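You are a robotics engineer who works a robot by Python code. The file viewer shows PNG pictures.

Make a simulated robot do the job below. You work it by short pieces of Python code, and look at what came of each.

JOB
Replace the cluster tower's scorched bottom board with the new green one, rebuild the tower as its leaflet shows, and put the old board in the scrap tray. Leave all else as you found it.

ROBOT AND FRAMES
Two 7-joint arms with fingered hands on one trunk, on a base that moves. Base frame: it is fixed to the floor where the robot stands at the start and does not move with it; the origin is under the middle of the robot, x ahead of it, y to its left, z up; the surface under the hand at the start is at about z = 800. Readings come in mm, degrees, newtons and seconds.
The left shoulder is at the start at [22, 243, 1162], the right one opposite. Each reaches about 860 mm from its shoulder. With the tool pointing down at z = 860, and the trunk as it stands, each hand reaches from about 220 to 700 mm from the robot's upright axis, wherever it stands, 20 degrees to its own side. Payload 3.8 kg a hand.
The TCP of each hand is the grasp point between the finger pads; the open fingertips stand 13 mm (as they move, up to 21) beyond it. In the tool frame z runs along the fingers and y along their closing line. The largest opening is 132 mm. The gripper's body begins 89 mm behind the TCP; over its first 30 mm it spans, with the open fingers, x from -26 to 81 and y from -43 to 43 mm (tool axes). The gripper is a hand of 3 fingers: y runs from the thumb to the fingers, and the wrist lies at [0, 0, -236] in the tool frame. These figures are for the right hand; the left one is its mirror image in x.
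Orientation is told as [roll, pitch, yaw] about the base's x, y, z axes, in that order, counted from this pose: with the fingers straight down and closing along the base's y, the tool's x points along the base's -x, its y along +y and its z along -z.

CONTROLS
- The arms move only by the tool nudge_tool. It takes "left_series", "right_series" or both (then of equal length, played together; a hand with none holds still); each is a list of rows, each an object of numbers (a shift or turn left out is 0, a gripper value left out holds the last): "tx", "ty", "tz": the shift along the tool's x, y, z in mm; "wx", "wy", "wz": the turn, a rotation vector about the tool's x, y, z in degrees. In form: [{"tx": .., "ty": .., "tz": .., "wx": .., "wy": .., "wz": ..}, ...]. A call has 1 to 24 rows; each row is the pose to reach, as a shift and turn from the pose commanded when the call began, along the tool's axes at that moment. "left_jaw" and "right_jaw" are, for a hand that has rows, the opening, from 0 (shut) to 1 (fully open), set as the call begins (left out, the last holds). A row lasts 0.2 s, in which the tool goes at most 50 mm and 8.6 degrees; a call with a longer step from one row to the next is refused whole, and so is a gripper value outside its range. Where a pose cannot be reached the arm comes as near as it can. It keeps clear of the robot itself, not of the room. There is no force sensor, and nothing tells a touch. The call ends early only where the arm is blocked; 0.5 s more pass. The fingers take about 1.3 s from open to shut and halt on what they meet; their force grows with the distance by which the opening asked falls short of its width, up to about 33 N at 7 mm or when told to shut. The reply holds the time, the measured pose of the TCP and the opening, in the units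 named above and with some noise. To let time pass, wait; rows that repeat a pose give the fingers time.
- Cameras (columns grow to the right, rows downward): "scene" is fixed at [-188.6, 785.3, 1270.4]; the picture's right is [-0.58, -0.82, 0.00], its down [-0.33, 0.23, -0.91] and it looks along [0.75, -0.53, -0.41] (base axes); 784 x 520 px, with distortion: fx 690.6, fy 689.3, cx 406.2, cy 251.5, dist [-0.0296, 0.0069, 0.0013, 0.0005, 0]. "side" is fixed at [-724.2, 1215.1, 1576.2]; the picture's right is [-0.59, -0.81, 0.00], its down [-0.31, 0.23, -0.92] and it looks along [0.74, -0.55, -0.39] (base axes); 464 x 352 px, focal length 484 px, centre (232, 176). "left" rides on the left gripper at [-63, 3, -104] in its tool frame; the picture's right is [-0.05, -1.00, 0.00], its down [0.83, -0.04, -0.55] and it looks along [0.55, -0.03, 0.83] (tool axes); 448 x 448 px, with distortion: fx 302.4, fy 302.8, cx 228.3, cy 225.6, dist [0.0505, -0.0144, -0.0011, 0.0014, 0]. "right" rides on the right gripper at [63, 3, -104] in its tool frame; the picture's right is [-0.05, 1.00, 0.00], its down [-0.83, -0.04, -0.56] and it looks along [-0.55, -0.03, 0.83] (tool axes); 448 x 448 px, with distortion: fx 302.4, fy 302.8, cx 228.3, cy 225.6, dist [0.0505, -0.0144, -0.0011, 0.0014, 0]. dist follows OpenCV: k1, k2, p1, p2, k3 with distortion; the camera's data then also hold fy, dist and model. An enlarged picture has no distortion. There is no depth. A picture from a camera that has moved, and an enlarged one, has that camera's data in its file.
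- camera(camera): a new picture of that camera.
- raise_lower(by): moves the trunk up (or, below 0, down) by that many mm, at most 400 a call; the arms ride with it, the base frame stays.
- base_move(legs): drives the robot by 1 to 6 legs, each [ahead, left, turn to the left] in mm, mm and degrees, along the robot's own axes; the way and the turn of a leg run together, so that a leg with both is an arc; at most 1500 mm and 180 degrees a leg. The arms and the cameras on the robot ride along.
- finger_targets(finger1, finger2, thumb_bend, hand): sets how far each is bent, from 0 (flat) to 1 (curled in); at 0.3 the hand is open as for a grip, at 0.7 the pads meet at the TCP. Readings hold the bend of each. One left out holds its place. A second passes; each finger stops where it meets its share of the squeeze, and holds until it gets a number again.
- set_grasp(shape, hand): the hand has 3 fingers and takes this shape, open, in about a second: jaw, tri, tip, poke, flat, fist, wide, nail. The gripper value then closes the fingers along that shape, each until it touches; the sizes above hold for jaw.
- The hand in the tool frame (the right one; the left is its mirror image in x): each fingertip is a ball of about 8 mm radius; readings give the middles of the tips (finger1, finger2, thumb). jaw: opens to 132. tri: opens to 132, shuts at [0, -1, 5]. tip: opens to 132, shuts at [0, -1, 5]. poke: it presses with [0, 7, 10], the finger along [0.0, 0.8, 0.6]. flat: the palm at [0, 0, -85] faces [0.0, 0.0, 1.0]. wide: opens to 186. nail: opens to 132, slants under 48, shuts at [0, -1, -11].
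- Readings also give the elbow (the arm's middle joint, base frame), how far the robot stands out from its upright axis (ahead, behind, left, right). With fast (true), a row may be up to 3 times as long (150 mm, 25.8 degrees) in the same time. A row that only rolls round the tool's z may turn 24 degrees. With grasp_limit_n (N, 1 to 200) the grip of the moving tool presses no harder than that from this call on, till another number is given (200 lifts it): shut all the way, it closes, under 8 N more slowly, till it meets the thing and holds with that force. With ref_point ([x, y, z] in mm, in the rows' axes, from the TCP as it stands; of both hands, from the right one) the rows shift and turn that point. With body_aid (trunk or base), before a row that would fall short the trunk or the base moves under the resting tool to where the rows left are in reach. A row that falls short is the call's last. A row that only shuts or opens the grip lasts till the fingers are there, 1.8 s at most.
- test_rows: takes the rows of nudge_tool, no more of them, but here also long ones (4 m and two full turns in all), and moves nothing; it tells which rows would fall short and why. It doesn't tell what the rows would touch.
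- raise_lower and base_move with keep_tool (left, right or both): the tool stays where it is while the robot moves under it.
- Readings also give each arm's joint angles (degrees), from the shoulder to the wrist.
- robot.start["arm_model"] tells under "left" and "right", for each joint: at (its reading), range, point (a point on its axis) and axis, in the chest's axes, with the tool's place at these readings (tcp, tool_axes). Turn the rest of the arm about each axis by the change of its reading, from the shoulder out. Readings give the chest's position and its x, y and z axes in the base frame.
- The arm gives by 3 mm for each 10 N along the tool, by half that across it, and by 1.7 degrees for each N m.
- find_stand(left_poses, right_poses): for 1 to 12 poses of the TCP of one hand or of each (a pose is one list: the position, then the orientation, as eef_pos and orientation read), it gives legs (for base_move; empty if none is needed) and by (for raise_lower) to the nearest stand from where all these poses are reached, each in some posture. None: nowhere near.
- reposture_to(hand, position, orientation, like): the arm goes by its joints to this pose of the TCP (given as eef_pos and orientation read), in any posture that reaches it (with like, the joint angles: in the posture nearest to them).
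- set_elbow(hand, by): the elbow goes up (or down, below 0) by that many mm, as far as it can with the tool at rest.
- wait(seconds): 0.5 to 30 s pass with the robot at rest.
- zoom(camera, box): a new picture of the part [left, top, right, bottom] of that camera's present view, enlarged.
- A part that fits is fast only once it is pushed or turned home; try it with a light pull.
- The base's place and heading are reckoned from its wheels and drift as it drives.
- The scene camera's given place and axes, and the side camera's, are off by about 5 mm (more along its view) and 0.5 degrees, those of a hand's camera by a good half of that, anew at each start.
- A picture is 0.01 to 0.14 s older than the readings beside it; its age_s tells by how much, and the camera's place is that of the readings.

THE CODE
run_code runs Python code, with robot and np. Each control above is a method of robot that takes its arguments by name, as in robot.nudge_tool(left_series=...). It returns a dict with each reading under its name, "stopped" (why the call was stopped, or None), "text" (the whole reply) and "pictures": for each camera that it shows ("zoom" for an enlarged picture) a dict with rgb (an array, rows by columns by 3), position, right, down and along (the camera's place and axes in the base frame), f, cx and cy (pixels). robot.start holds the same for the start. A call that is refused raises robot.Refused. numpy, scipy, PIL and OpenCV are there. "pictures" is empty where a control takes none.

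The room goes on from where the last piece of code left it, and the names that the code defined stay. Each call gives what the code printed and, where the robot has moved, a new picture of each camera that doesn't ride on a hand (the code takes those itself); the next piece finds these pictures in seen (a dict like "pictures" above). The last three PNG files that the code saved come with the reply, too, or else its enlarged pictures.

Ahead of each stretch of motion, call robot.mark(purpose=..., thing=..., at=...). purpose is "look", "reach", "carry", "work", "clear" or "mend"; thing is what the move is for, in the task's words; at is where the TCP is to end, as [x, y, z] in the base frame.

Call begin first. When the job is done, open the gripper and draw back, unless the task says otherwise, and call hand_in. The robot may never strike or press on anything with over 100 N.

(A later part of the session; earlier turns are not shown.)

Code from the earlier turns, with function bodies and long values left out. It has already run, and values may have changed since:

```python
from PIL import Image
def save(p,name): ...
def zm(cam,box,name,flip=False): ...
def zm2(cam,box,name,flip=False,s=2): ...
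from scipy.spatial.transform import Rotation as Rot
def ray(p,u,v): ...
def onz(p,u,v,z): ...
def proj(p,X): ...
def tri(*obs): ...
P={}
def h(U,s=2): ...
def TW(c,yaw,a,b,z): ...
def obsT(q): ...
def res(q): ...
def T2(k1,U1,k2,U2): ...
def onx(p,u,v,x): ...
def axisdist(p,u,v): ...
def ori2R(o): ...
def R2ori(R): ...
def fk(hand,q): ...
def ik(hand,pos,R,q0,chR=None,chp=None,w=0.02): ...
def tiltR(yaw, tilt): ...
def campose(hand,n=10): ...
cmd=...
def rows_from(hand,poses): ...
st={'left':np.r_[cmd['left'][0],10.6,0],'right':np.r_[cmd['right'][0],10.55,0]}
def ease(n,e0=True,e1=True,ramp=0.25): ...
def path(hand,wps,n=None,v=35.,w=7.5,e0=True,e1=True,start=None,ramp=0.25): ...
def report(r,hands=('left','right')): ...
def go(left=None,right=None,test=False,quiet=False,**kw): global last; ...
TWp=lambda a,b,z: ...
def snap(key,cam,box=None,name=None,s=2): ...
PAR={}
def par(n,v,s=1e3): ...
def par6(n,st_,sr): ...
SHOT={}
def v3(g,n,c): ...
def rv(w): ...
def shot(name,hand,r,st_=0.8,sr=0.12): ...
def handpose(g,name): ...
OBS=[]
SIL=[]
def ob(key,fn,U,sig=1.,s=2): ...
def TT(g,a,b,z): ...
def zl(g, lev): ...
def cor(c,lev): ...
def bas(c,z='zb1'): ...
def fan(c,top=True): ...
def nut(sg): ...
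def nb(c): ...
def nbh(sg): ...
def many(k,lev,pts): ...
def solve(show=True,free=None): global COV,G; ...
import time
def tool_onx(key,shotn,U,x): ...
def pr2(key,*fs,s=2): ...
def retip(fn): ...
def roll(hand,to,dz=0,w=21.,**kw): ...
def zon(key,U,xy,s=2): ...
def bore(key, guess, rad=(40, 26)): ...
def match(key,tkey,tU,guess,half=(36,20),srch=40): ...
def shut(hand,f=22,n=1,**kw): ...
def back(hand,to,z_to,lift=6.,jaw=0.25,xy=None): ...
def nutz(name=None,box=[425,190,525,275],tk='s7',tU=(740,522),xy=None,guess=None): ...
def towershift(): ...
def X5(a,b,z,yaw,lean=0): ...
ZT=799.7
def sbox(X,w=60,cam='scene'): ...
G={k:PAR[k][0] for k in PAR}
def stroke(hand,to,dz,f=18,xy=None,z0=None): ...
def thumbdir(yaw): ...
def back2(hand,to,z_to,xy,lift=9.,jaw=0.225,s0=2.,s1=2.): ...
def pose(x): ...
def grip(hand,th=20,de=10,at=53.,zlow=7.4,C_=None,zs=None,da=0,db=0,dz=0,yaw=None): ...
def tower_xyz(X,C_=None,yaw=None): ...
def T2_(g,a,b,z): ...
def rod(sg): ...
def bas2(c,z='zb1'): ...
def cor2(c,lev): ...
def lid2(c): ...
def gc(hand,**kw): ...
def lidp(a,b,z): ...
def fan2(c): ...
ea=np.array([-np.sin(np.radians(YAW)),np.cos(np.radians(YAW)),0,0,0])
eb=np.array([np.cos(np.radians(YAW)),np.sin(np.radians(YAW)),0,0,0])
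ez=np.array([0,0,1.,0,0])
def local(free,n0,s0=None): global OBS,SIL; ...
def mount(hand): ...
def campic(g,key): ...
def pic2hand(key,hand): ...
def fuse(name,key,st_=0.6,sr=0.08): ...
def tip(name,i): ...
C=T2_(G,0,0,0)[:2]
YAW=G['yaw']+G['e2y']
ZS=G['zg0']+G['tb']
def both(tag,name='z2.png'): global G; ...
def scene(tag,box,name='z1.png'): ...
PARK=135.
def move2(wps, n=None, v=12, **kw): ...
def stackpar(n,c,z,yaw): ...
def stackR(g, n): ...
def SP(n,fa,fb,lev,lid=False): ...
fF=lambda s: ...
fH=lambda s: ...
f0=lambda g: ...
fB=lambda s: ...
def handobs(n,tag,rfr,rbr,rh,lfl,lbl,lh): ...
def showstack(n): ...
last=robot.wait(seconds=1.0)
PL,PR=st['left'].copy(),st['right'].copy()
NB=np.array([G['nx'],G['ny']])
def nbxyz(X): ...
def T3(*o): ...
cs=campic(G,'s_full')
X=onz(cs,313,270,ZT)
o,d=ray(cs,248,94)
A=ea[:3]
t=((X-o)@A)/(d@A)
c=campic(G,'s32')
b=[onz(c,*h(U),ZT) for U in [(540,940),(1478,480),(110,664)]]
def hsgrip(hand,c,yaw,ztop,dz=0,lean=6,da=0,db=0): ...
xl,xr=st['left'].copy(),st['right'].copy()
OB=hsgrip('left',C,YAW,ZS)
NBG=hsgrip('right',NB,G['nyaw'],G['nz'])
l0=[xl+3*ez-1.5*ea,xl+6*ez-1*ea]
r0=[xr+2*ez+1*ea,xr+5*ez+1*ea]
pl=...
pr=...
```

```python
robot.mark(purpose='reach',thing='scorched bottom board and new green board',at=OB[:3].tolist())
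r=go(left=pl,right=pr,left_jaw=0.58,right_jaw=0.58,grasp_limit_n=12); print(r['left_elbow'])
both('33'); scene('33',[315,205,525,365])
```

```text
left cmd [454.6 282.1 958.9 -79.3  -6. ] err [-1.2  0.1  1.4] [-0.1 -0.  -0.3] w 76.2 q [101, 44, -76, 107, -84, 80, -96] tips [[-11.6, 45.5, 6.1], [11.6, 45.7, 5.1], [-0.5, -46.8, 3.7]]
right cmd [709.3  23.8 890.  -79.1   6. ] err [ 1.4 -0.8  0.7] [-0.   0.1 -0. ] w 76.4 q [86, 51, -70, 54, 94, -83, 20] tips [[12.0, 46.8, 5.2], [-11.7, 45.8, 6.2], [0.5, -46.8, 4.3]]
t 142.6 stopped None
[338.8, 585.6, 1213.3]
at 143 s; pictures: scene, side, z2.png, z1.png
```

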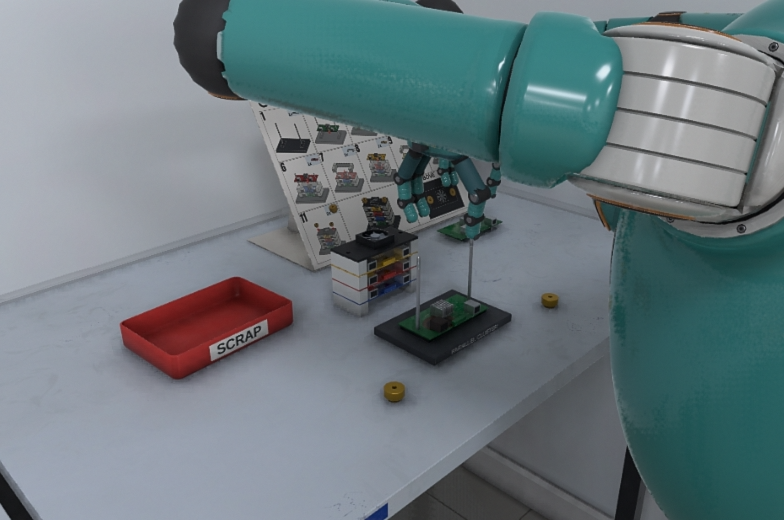

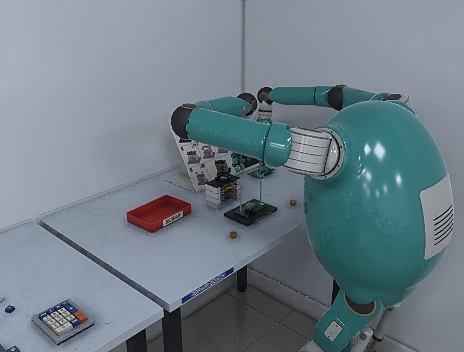

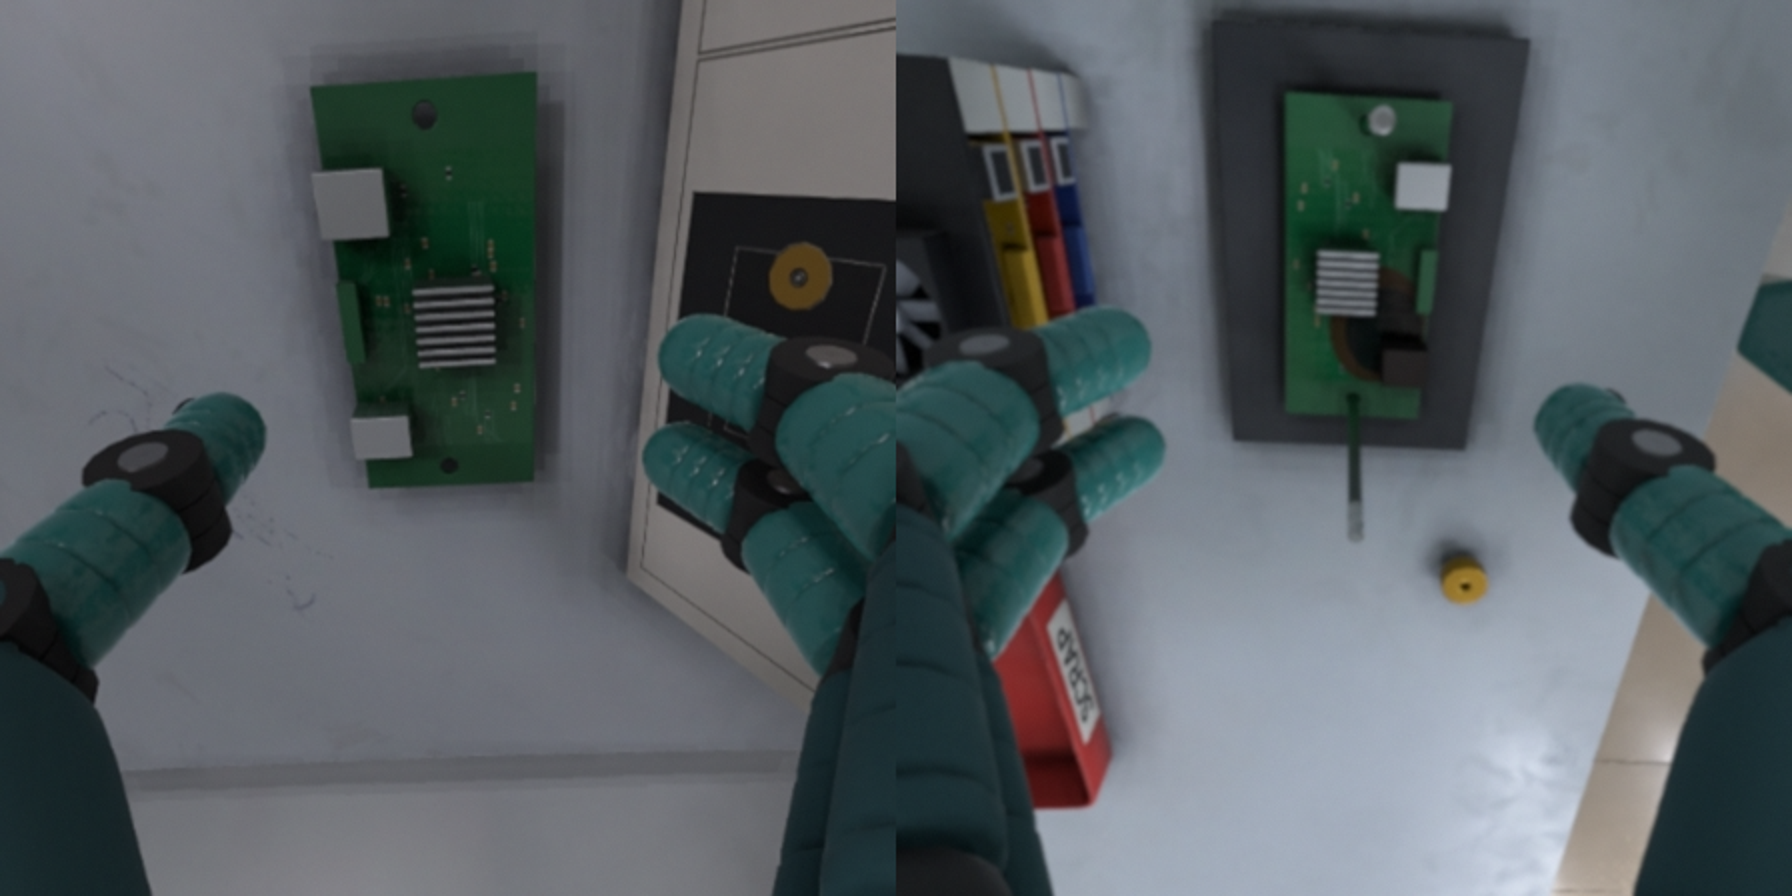

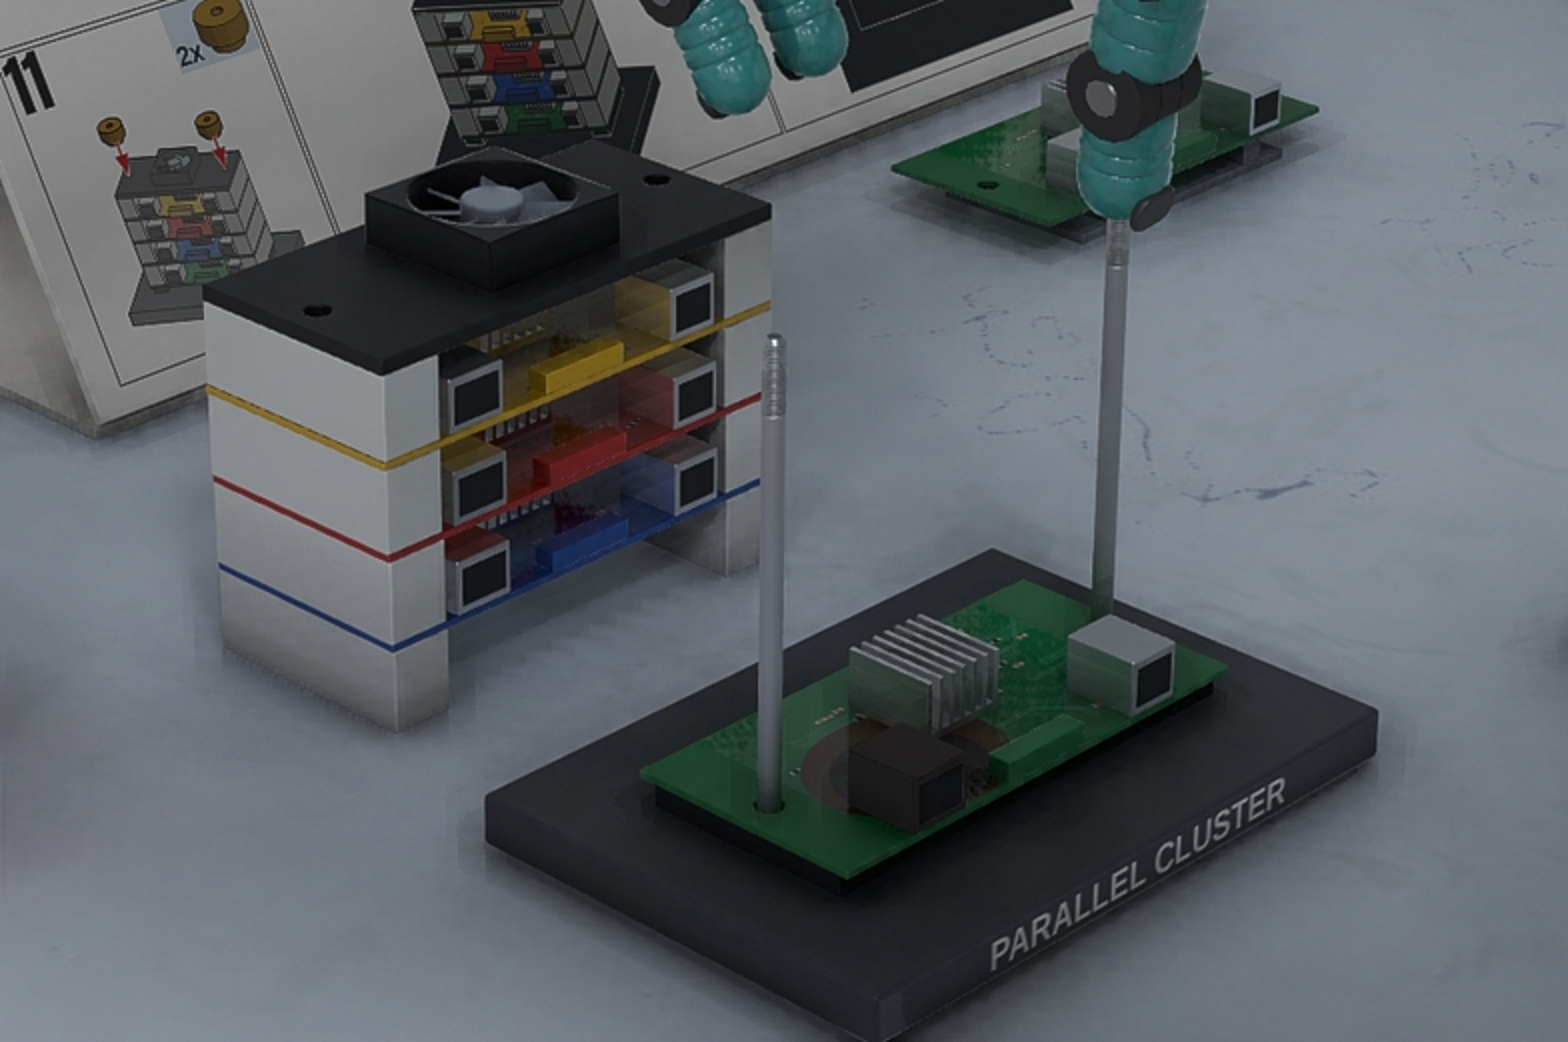

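```python
snap('r33b','right',[100,25,330,255],'z1.png'); snap('l33b','left',[110,0,390,280],'z2.png'); SHOT.update(r33b=('right','R33'),l33b=('left','L33'))
scene('33k',[322,222,432,320],'z3.png')
```

```text
at 143 s; pictures: z1.png, z2.png, z3.png
```

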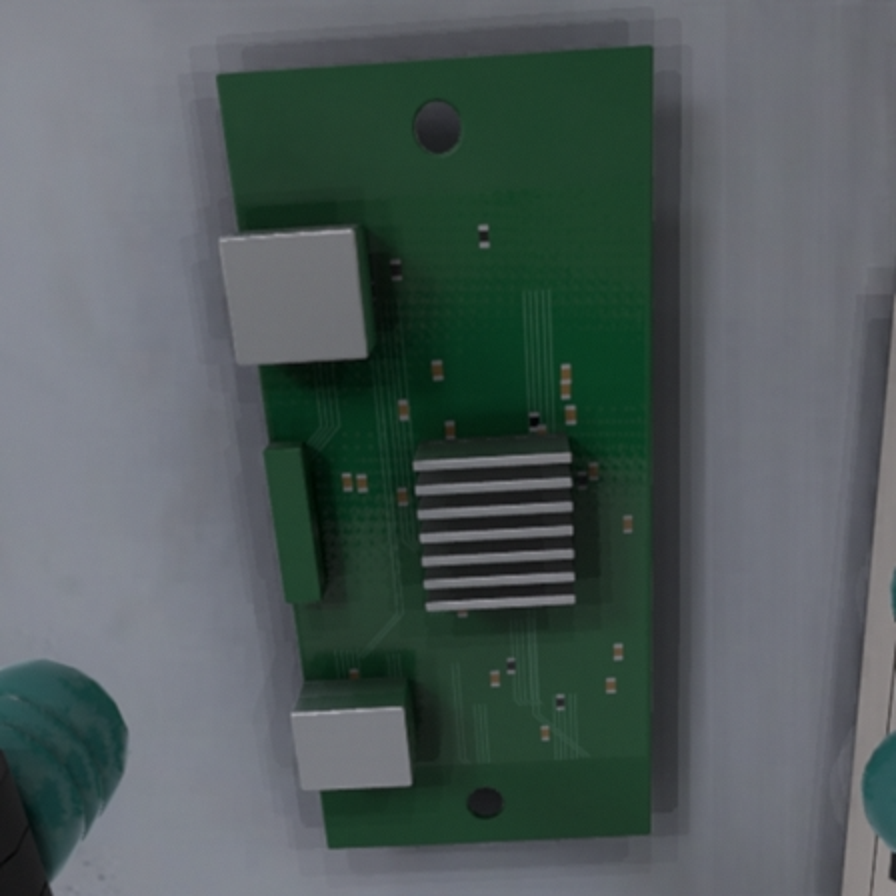

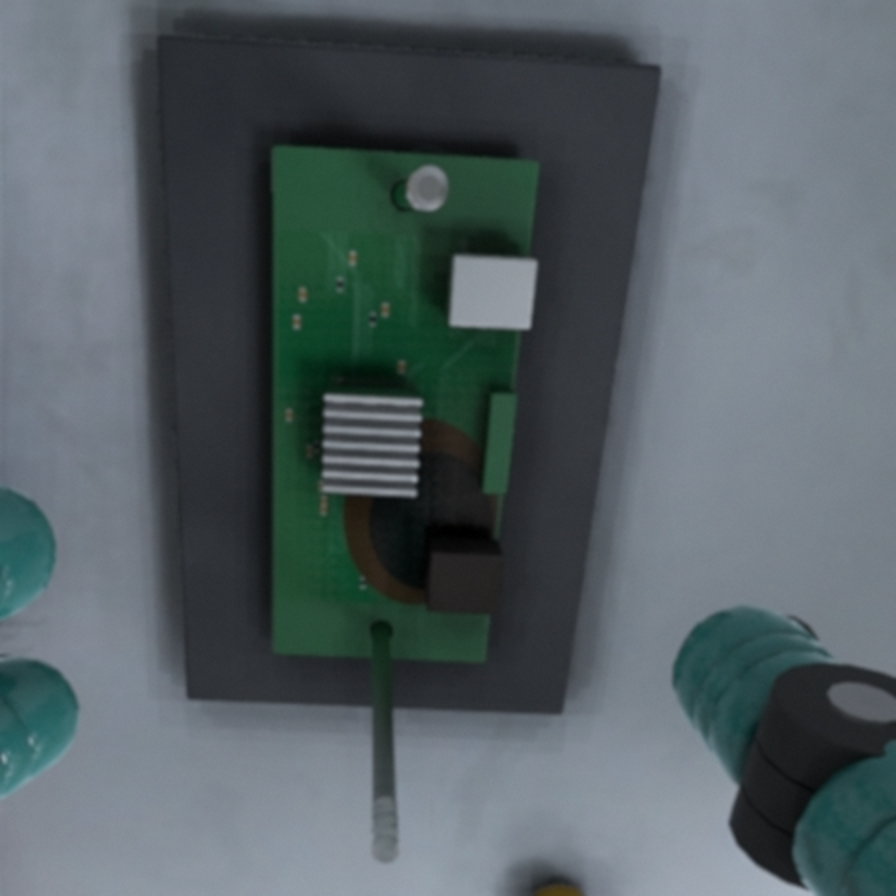

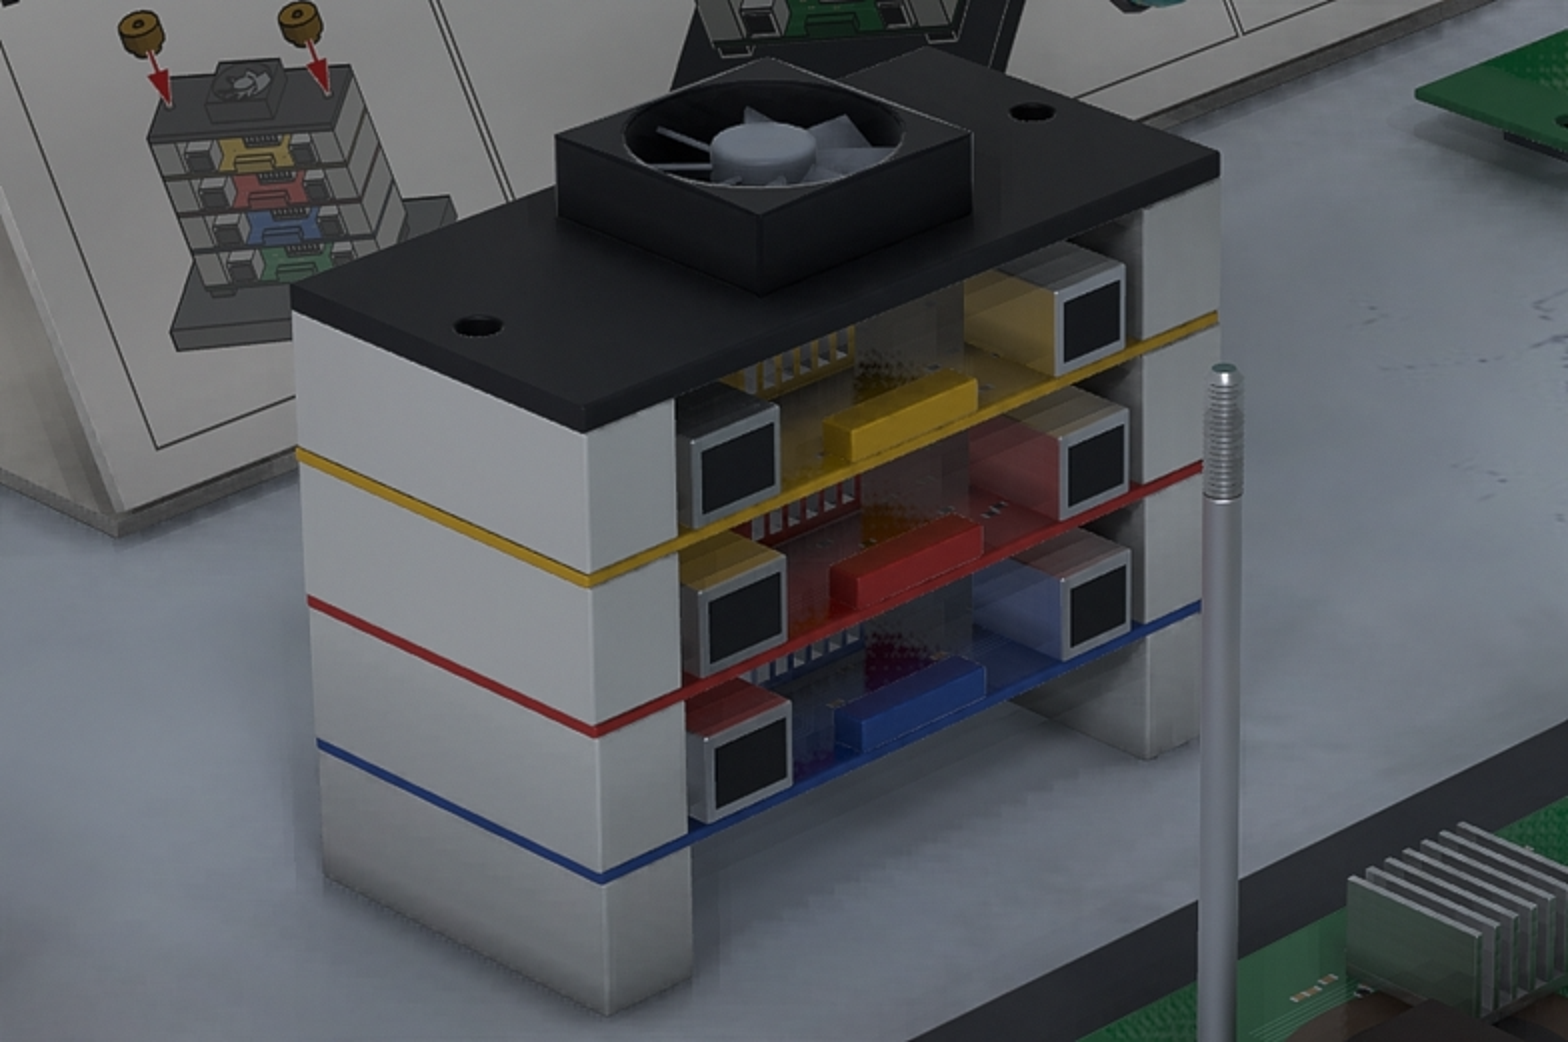

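```python
class Tr(dict):
    def __getitem__(s,k): s.used.add(k); return dict.__getitem__(s,k)
def solve(show=True,free=None,it=3):
    global G,COV
    ks=[k for k in PAR if free is None or free(k)]; ix={k:i for i,k in enumerate(ks)}
    g={k:PAR[k][0] for k in PAR}; B=[]
    for k,fn,u,s in OBS: B.append((k,fn,(lambda c,X,g,u=u,s=s:(proj(c,X)[0]-u)/s)))
    for k,fn,u,rad in SIL:
        def e(c,X,g,u=u,rad=rad):
            o,d=ray(c,*u); return np.array([(np.linalg.norm(np.cross(X-o,d))-g[rad])/0.3])
        B.append((k,fn,e))
    def used(f):
        t=Tr(g); t.used=set(); f(t); return t.used
    cdep={k:used(lambda t:campic(t,k)) for k in {b[0] for b in B}}
    fdep=[used(b[1]) for b in B]; edep=[set() if i<len(OBS) else {SIL[i-len(OBS)][3]} for i in range(len(B))]
    mu=np.array([PAR[k][1] for k in ks],float); sg=np.array([PAR[k][2] for k in ks],float)
    for _ in range(it):
        cams={k:campic(g,k) for k in cdep}; Xs=[b[1](g) for b in B]; r0=[b[2](cams[b[0]],X,g) for b,X in zip(B,Xs)]
        off=np.r_[0,np.cumsum([len(x) for x in r0])]; J=np.zeros((off[-1],len(ks)))
        for k in ks:
            g[k]+=1e-3; c2={q:campic(g,q) for q in cdep if k in cdep[q]}
            for i,b in enumerate(B):
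                if b[0] in c2 or k in fdep[i] or k in edep[i]:
                    J[off[i]:off[i+1],ix[k]]=(b[2](c2.get(b[0],cams[b[0]]),b[1](g) if k in fdep[i] else Xs[i],g)-r0[i])/1e-3
            g[k]-=1e-3
        x=np.array([g[k] for k in ks],float); rr=np.concatenate(r0); H=J.T@J+np.diag(1/sg**2)
        x=x-np.linalg.solve(H,J.T@rr+(x-mu)/sg**2); g.update(zip(ks,x))
    for k in ks: PAR[k][0]=g[k]
    G=dict(g); COV=dict(zip(ks,np.sqrt(np.diag(np.linalg.inv(H)))))
    if show:
        print('rms',np.sqrt(np.mean(rr**2)).round(2))
        for i,(k,fn,u,s) in enumerate(OBS):
            if np.abs(r0[i]).max()>2.0: print(' out',i,k,u*2,r0[i])
        print({k:round(float(G[k]),2) for k in ks if '_' not in k and 'tip' not in k and not k.startswith('K')})
        for n in ['scene','right','left']: print(n,v3(G,n,'t'),v3(G,n,'r'))
for c,U in dict(fl=(218,76),bl=(653,46),fr=(328,848),br=(650,834)).items(): ob('r33b',nb(c),U)
ob('r33b',nbh(1),(438,127));ob('r33b',nbh(-1),(485,802))
for c,U in dict(br=(272,146),fr=(539,160),bl=(273,654),fl=(486,662)).items(): ob('l33b',cor2(c,'0t'),U,1.2)
for c,U in dict(br=(160,37),fr=(661,67),bl=(187,698),fl=(563,714)).items(): ob('l33b',bas2(c),U,1.5)
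ob('l33b',rod(-1),(428,188));ob('l33b',rod(1),(385,851),1.5)
ob('s33',rod(1),(774,338))
for c,U in dict(bl=(486,796),br=(993,548),fr=(1378,710)).items(): ob('s33',bas2(c),U,1.5)
for c,U in dict(bl=(640,771),fl=(848,875),fr=(1228,667),br=(1023,579)).items(): ob('s33',cor2(c,'0t'),U,1.2)
ob('s33',tip('L33',1),(732,77),2);ob('s33',tip('L33',0),(810,37),2);ob('s33',tip('L33',2),(1124,172),2)
ob('s26',rod(1),(560,582));ob('s26',rod(-1),(937,425));ob('s33k',rod(1),(1224,368))
OBS[:]=[(k,f,u,(3 if k in('s26','s27') and 'SP' in f.__qualname__ else s)) for k,f,u,s in OBS]
t0=time.time(); solve(); print(time.time()-t0)
for hd,sn in(('left','L33'),('right','R33')):
    p,R=handpose(G,sn); print(sn,'off',p-st[hd][:3],np.degrees(Rot.from_matrix(R@cmd[hd][1].T).as_rotvec()))
```

```text
rms 0.52
 out 41 s_nb [319.5 590.5] [-0.2  -2.16]
 out 47 s_nb [589.5 656.5] [-2.53  0.52]
 out 156 s22 [1093.5  555.5] [-2.03 -0.82]
{'cx': 450.05, 'cy': 280.79, 'yaw': 11.01, 'L': 119.82, 'W': 57.46, 'BL': 158.74, 'BW': 108.84, 'zb1': 813.5, 'zb0': 802.64, 'zg0': 820.17, 'tb': 1.68, 'pitch': 21.93, 'tl': 3.67, 'hs': 104.12, 'znut': 926.89, 'F': 39.92, 'zf': 923.72, 'nx': 704.13, 'ny': 23.84, 'nyaw': 10.92, 'nz': 812.92, 'rf': 7.57, 'rt': 8.71, 'e2a': 0.16, 'e2b': -0.39, 'e2y': -0.25, 'zr': 925.22, 'lida': -0.69, 'lidb': -0.14, 'lidy': 0.35, 'blk': 44.45}
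scene [ -2.92   1.47 -11.59] [ 0.4  -0.34 -0.29]
right [-0.17 -2.24  5.18] [-0.06  0.03  0.27]
left [ 0.15 -0.06  3.3 ] [ 0.05  0.24 -0.14]
2.653637647628784
L33 off [-0.93  0.2   1.34] [-0.06 -0.13 -0.32]
R33 off [ 0.97 -1.49  0.58] [-0.03  0.09 -0.01]
at 143 s; pictures: none, as the robot has not moved
```

```python
PITCH={'left':0.,'right':0.}
def pose(x,pitch=0.): return np.array(x[:3],float),ori2R([0,0,x[3]])@Rot.from_euler('y',x[4],degrees=True).as_matrix()@Rot.from_euler('x',-pitch,degrees=True).as_matrix()
def go(left=None,right=None,test=False,quiet=False,pitch={},**kw):
    global last
    S={k:np.array(v,float) for k,v in (('left',left),('right',right)) if v is not None}
    n=max(len(v) for v in S.values()); PT={}
    for k in S:
        if len(S[k])<n: S[k]=np.vstack([S[k]]+[S[k][-1:]]*(n-len(S[k])))
        t=pitch.get(k,PITCH[k]); t,f0_,f1_=t if isinstance(t,tuple) else (t,0,0.8)
        PT[k]=PITCH[k]+(t-PITCH[k])*np.clip((np.arange(1,n+1)/n-f0_)/(f1_-f0_),0,1)
    args={k+'_series':rows_from(k,[pose(x,p) for x,p in zip(S[k],PT[k])]) for k in S}
    if test:
        r=robot.test_rows(**args); print(n,'rows:',r['text']); return r
    r=robot.nudge_tool(**args,**kw); last=r
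    for k in S: st[k]=S[k][-1].copy(); PITCH[k]=PT[k][-1]; cmd[k]=pose(st[k],PITCH[k])
    if r['stopped']: print('STOPPED',r['text'])
    if not quiet: report(r,list(S))
    return r
C=T2_(G,0,0,0)[:2]; YAW=G['yaw']+G['e2y']; ZS=G['zg0']+G['tb']; NB=np.array([G['nx'],G['ny']])
PI=7.5
def bgrip(hand,c,yaw,ztop,lean=3):
    sg=1 if hand=='left' else -1
    x=np.r_[TW(c,yaw,0,-6.9,ztop+7.9),yaw-90,-sg*lean]; x[:3]-=pose(x,PI)[1]@[0,-0.6,4.45]; return x
OB=bgrip('left',C,YAW,ZS); NBG=bgrip('right',NB,G['nyaw'],G['nz'])
for x in(OB,):
    p,R=pose(x,PI); print(tower_xyz([p+R@t for t in([12,30,4.9],[-12,30,4.9],[0,-31.2,4])])-[0,0,ZS], [R.T@(rod(s)(G)-p) for s in(1,-1)])
OFF={'left':np.array([-0.3,0.4,1.0]),'right':np.array([1.0,-1.2,0.7])}
tl=OB-np.r_[OFF['left'],-0.3,0]; tr_=NBG-np.r_[OFF['right'],0,0]
pl=path('left',[tl+85*ez,tl+2.5*ez],n=10); pr=path('right',[tr_+35*ez,tr_+2.5*ez],n=10)
r=go(left=pl,right=pr,left_jaw=0.46,right_jaw=0.46,pitch={'left':(PI,0,0.5),'right':(PI,0,0.6)})
both('34'); scene('34',[375,225,525,365])
```

```text
[[ 12.17  23.5   10.82]
 [-11.8   23.5   12.07]
 [ -0.19 -37.3    4.36]] [array([ 46.99,  19.04, -91.88]), array([-56.99,  18.33, -86.47])]
left cmd [443.1 279.4 835.7 -78.9  -3. ] err [ 0.1 -1.9  1.5] [-0.1  0.1 -0.2] w 60.0 q [92, 37, -88, 110, -108, 73, -84] tips [[-13.0, 38.2, 6.1], [12.0, 37.3, 5.3], [0.4, -38.2, 4.0]]
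right cmd [696.4  23.5 827.1 -79.1   3. ] err [ 1.  -2.6 -0. ] [-0.   0.   0.2] w 60.0 q [79, 55, -73, 69, 86, -69, 30] tips [[12.4, 37.9, 4.6], [-12.4, 37.6, 5.8], [-0.3, -38.6, 4.2]]
t 145.0 stopped None
at 145 s; pictures: scene, side, z2.png, z1.png
```

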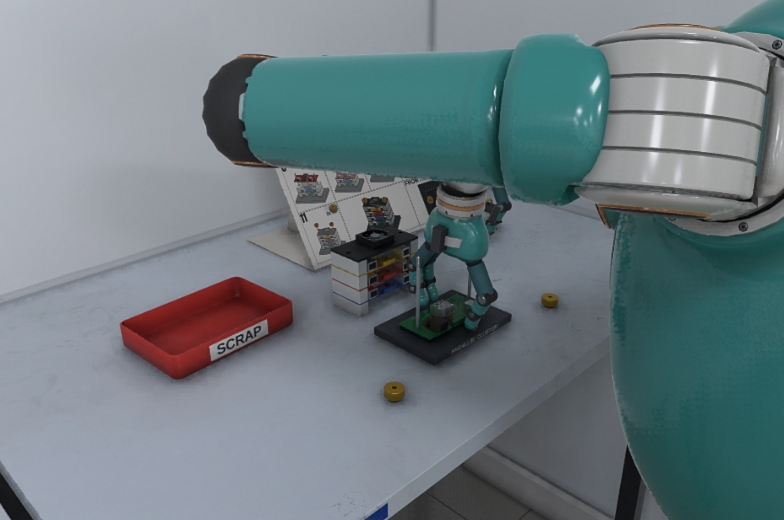

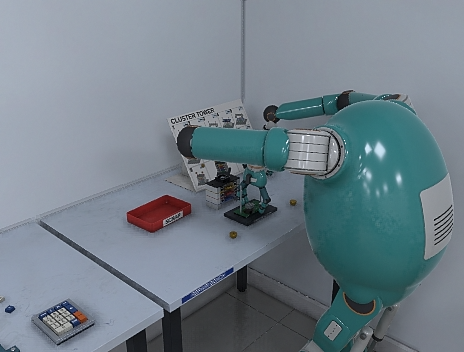

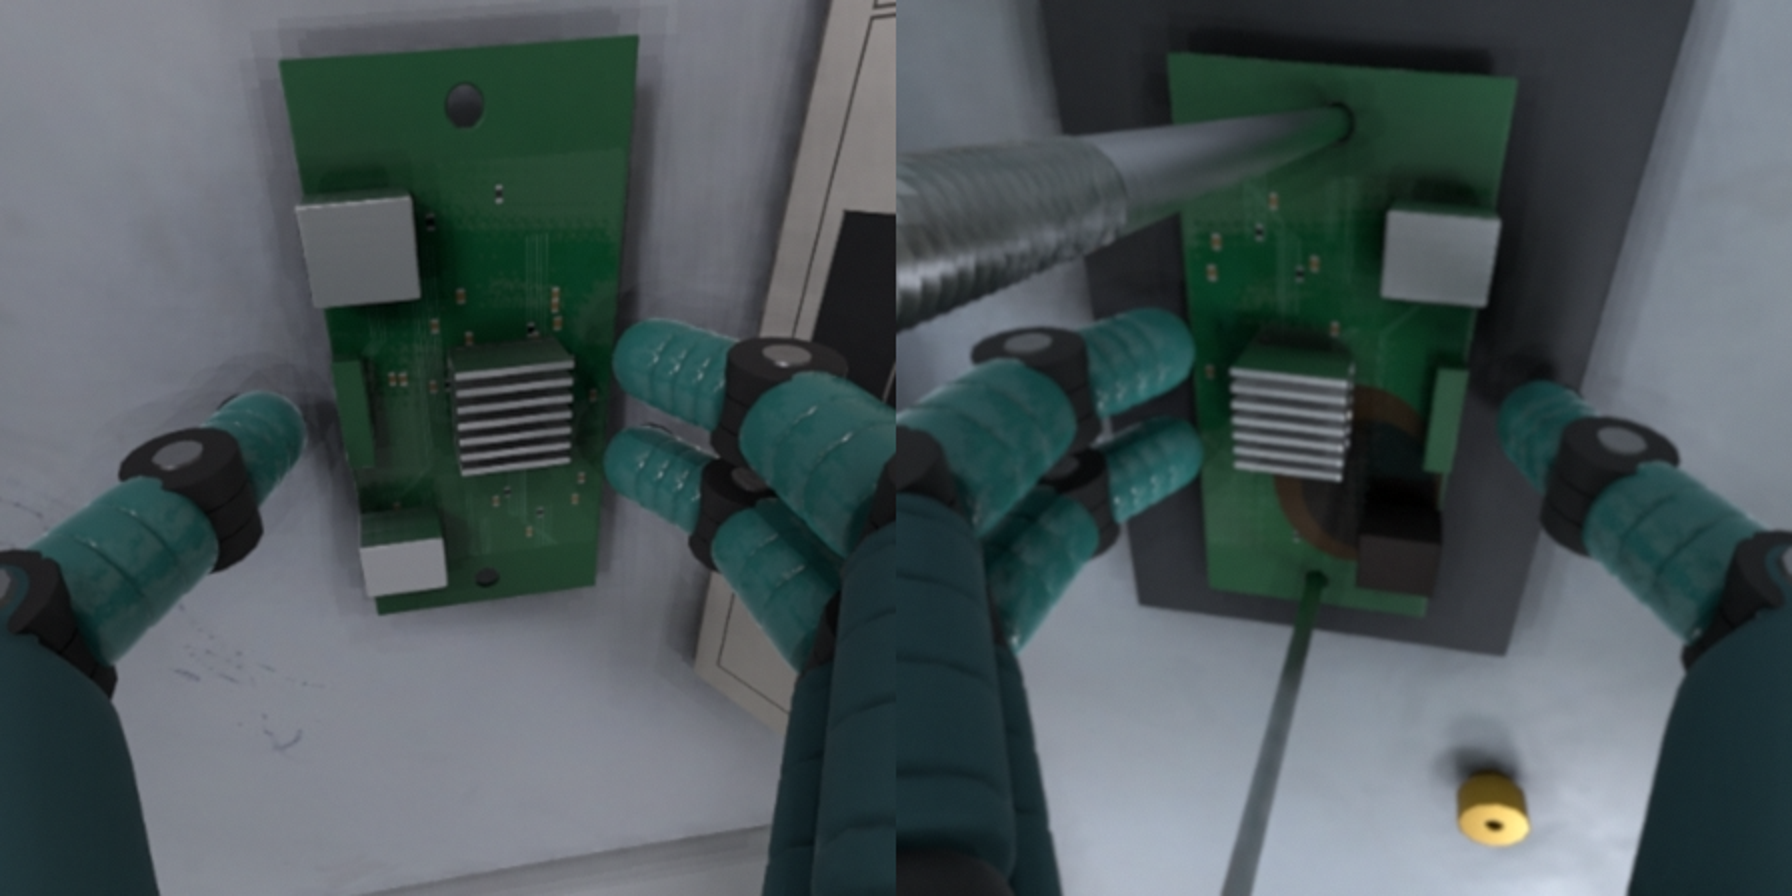

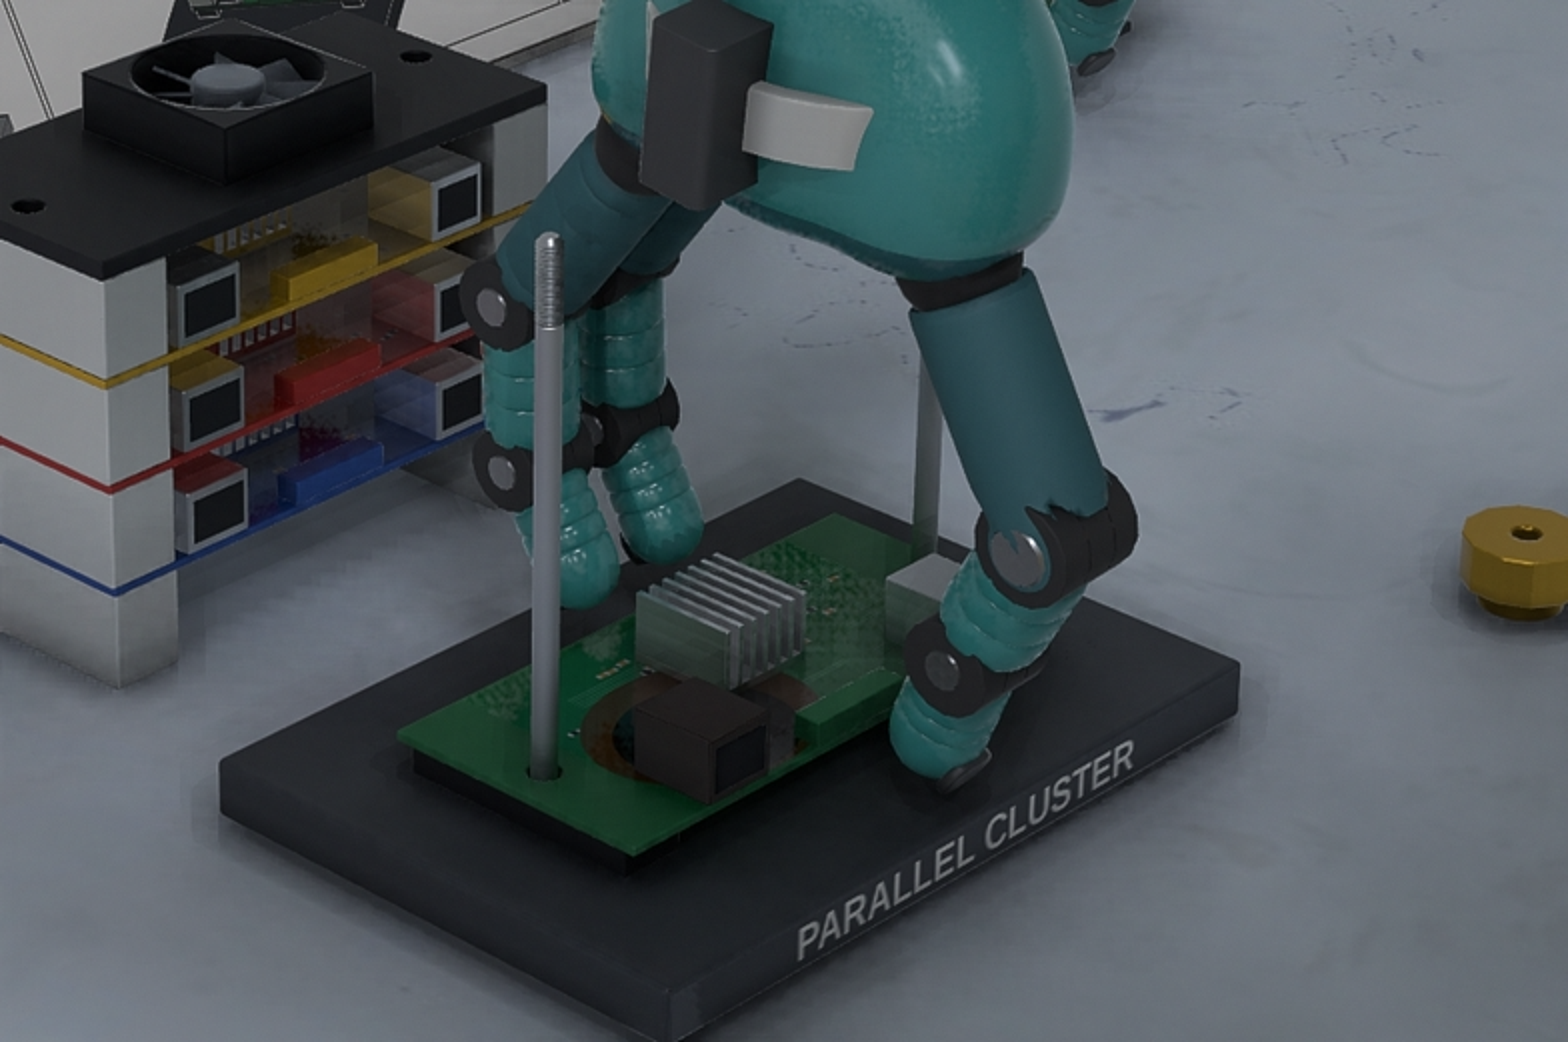

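```python
for c,U in dict(fl=(280,61),bl=(638,35),fr=(379,615),br=(595,584)).items(): ob('r34',nb(c),U)
ob('r34',nbh(1),(464,105));ob('r34',nbh(-1),(486,577))
for c,U in dict(br=(1168,52),fr=(1517,79),bl=(1209,589),fl=(1425,616)).items(): ob('l34',cor2(c,'0t'),(U[0]-896,U[1]),1.2)
for c,U in dict(bl=(1140,604),fl=(1505,656)).items(): ob('l34',bas2(c),(U[0]-896,U[1]),1.5)
ob('s34',tip('L34',0),(664,524),2);ob('s34',tip('L34',2),(938,731),2);ob('s34',tip('L34',1),(579,569),3)
solve()
for hd,sn,f in(('left','L34',lambda X:tower_xyz(X)-[0,0,ZS]),('right','R34',lambda X:tower_xyz(X,np.array([G['nx'],G['ny']]),G['nyaw'])-[0,0,G['nz']])):
    p,R=handpose(G,sn); print(sn,'off',p-st[hd][:3],np.degrees(Rot.from_matrix(R@cmd[hd][1].T).as_rotvec())); print(f([tip(sn,i)(G) for i in range(3)]))
```

```text
rms 0.52
 out 41 s_nb [319.5 590.5] [-0.16 -2.08]
 out 47 s_nb [589.5 656.5] [-2.54  0.49]
 out 156 s22 [1093.5  555.5] [-2.01 -0.77]
{'cx': 450.02, 'cy': 280.75, 'yaw': 11.0, 'L': 119.76, 'W': 57.44, 'BL': 158.65, 'BW': 108.79, 'zb1': 813.56, 'zb0': 802.73, 'zg0': 820.25, 'tb': 1.68, 'pitch': 21.92, 'tl': 3.67, 'hs': 104.1, 'znut': 926.92, 'F': 39.91, 'zf': 923.75, 'nx': 703.83, 'ny': 23.89, 'nyaw': 10.93, 'nz': 812.98, 'rf': 7.56, 'rt': 8.72, 'e2a': 0.14, 'e2b': -0.37, 'e2y': -0.24, 'zr': 925.25, 'lida': -0.68, 'lidb': -0.13, 'lidy': 0.35, 'blk': 44.44}
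scene [ -3.12   1.28 -11.16] [ 0.4  -0.32 -0.29]
right [-0.12 -2.22  5.19] [-0.05  0.01  0.27]
left [ 0.11 -0.08  3.39] [ 0.04  0.25 -0.14]
L34 off [-0.48 -1.29  0.1 ] [-0.08 -0.01 -0.25]
[[-13.34  31.09  14.67]
 [ 10.62  30.33  13.38]
 [ -1.91 -44.82   4.98]]
R34 off [ 1.42 -2.6   0.55] [0.01 0.02 0.16]
[[ 10.28  31.73  15.39]
 [-13.69  31.5   14.09]
 [ -1.43 -44.21   5.71]]
at 145 s; pictures: none, as the robot has not moved
```

```python
xl=st['left']+1.5*ea-1.6*ez; xr=st['right']+1.6*ea-2.3*ez-0.3*eb
go(left=[xl],right=[xr],quiet=True)
r=go(left=[xl]*5,right=[xr]*5,left_jaw=0.0,right_jaw=0.0,grasp_limit_n=7.9)
both('35'); scene('35',[375,205,525,365])
```

```text
left cmd [442.8 280.9 834.1 -78.9  -3. ] err [ 0.1 -1.2  1.6] [-0.1  0.1 -0.2] w 41.2 q [92, 38, -88, 110, -108, 73, -84] tips [[-12.1, 28.5, 6.1], [12.5, 29.6, 4.1], [-0.5, -29.8, 3.9]]
right cmd [695.8  25.  824.8 -79.1   3. ] err [ 1.7 -2.2  1.5] [-0.   0.1  0.1] w 41.4 q [79, 55, -74, 69, 86, -69, 30] tips [[12.5, 28.7, 5.5], [-12.0, 29.2, 4.9], [-0.2, -28.8, 4.6]]
t 147.7 stopped None
at 148 s; pictures: scene, side, z2.png, z1.png
```

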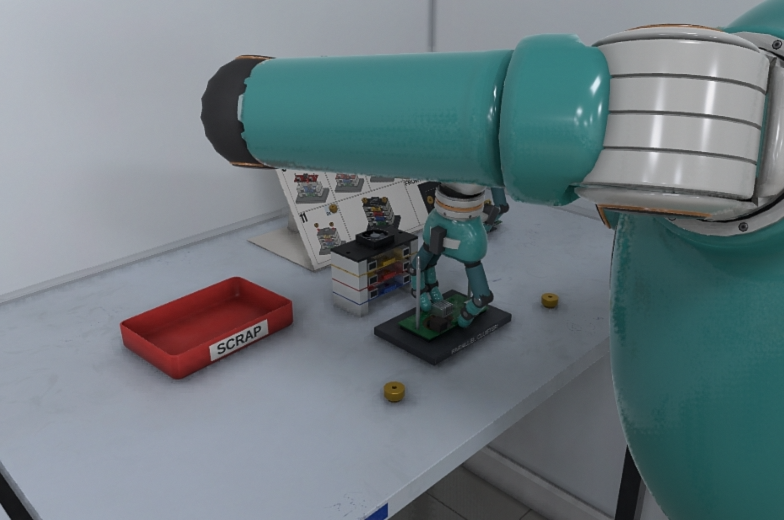

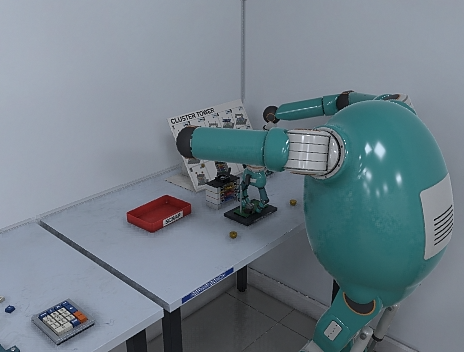

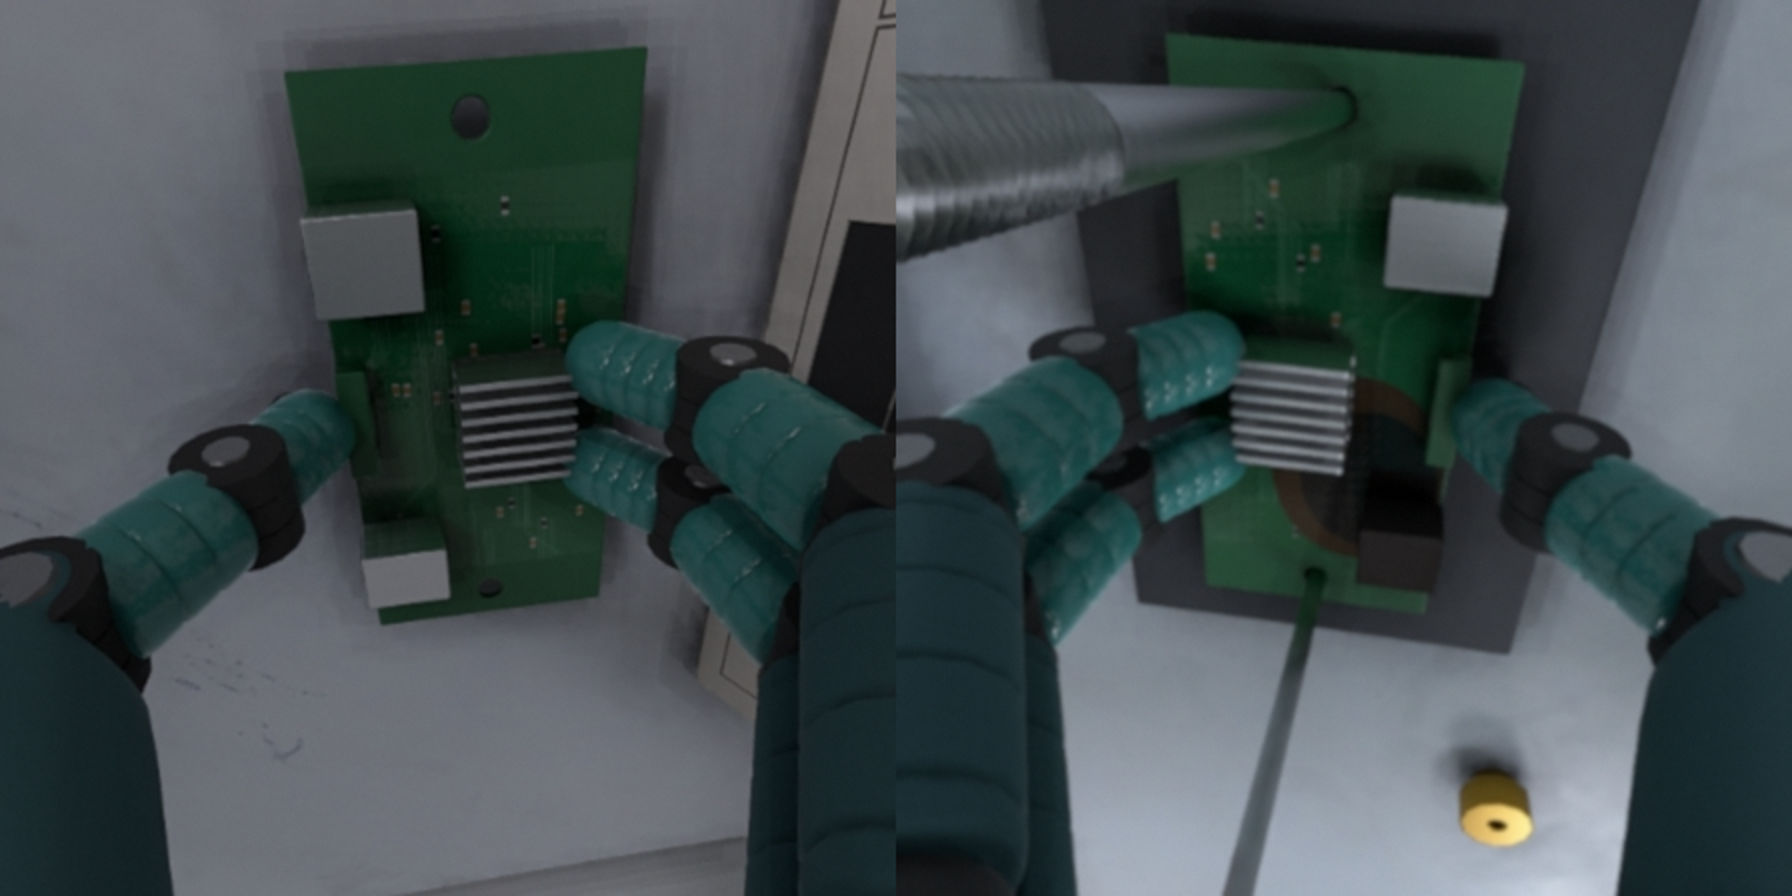

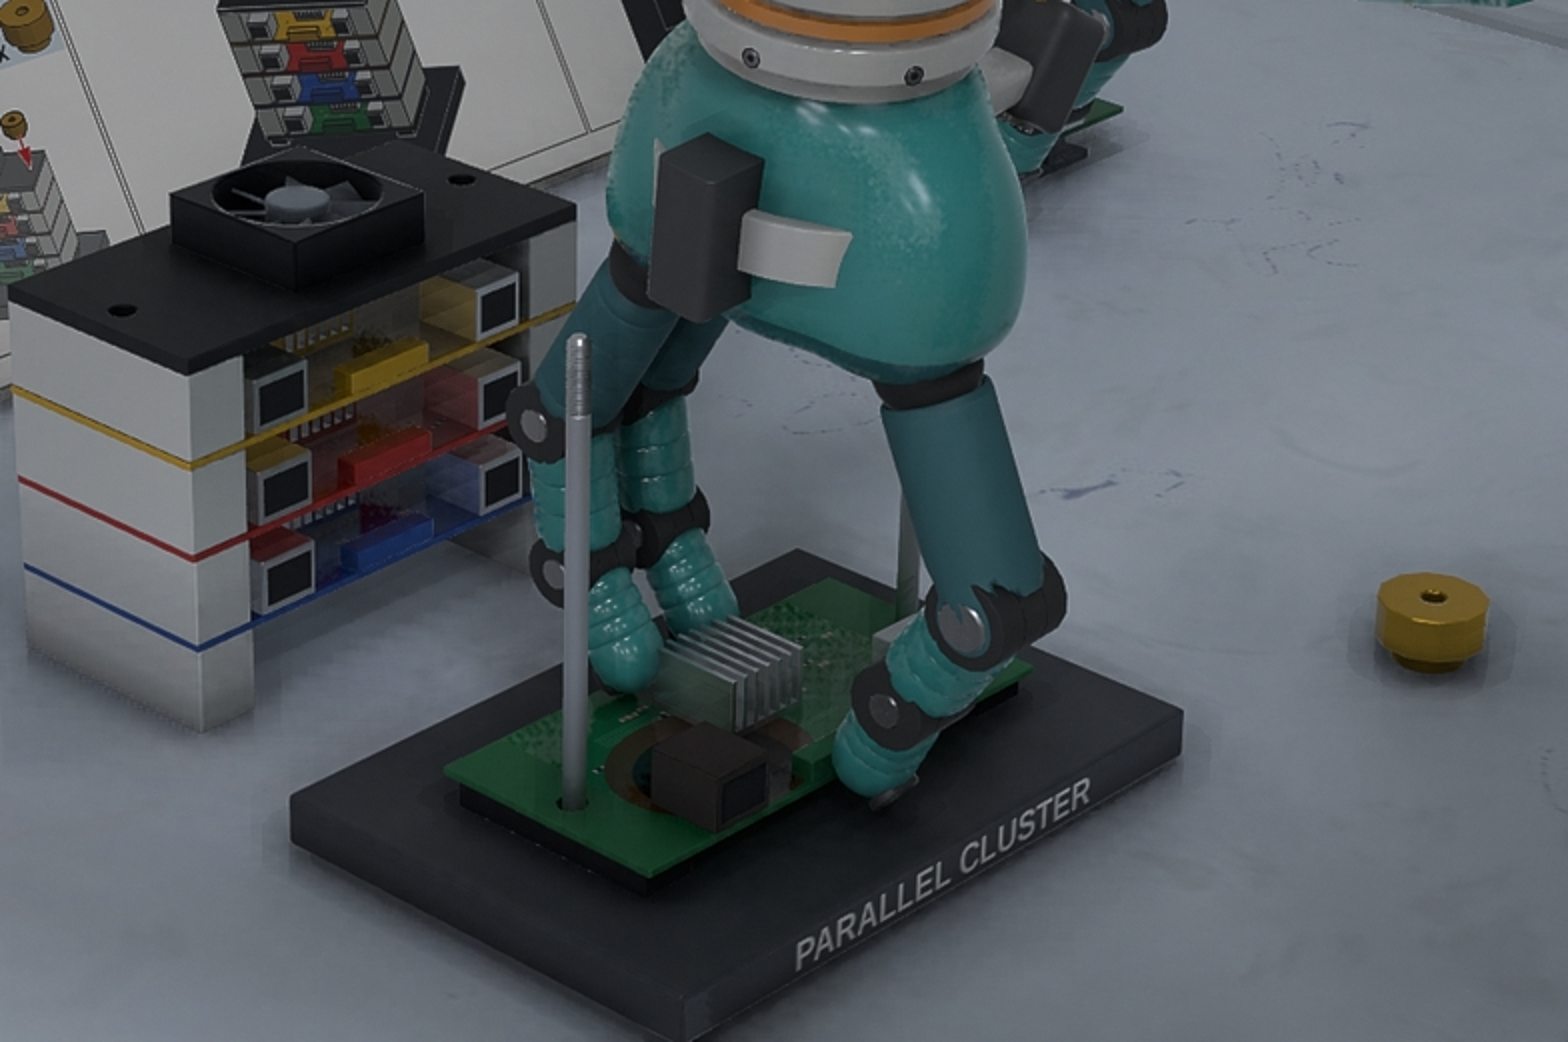

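```python
import inspect
from PIL import Image
r=robot.camera(camera='scene'); Image.fromarray(r['pictures']['scene']['rgb']).resize((1568,1040),Image.LANCZOS).save('z1.png')
r=robot.camera(camera='side'); Image.fromarray(r['pictures']['side']['rgb']).resize((928,704),Image.LANCZOS).save('z3.png')
print(r['text'])
```

```text
taken
at 148 s; pictures: z1.png, z3.png
```

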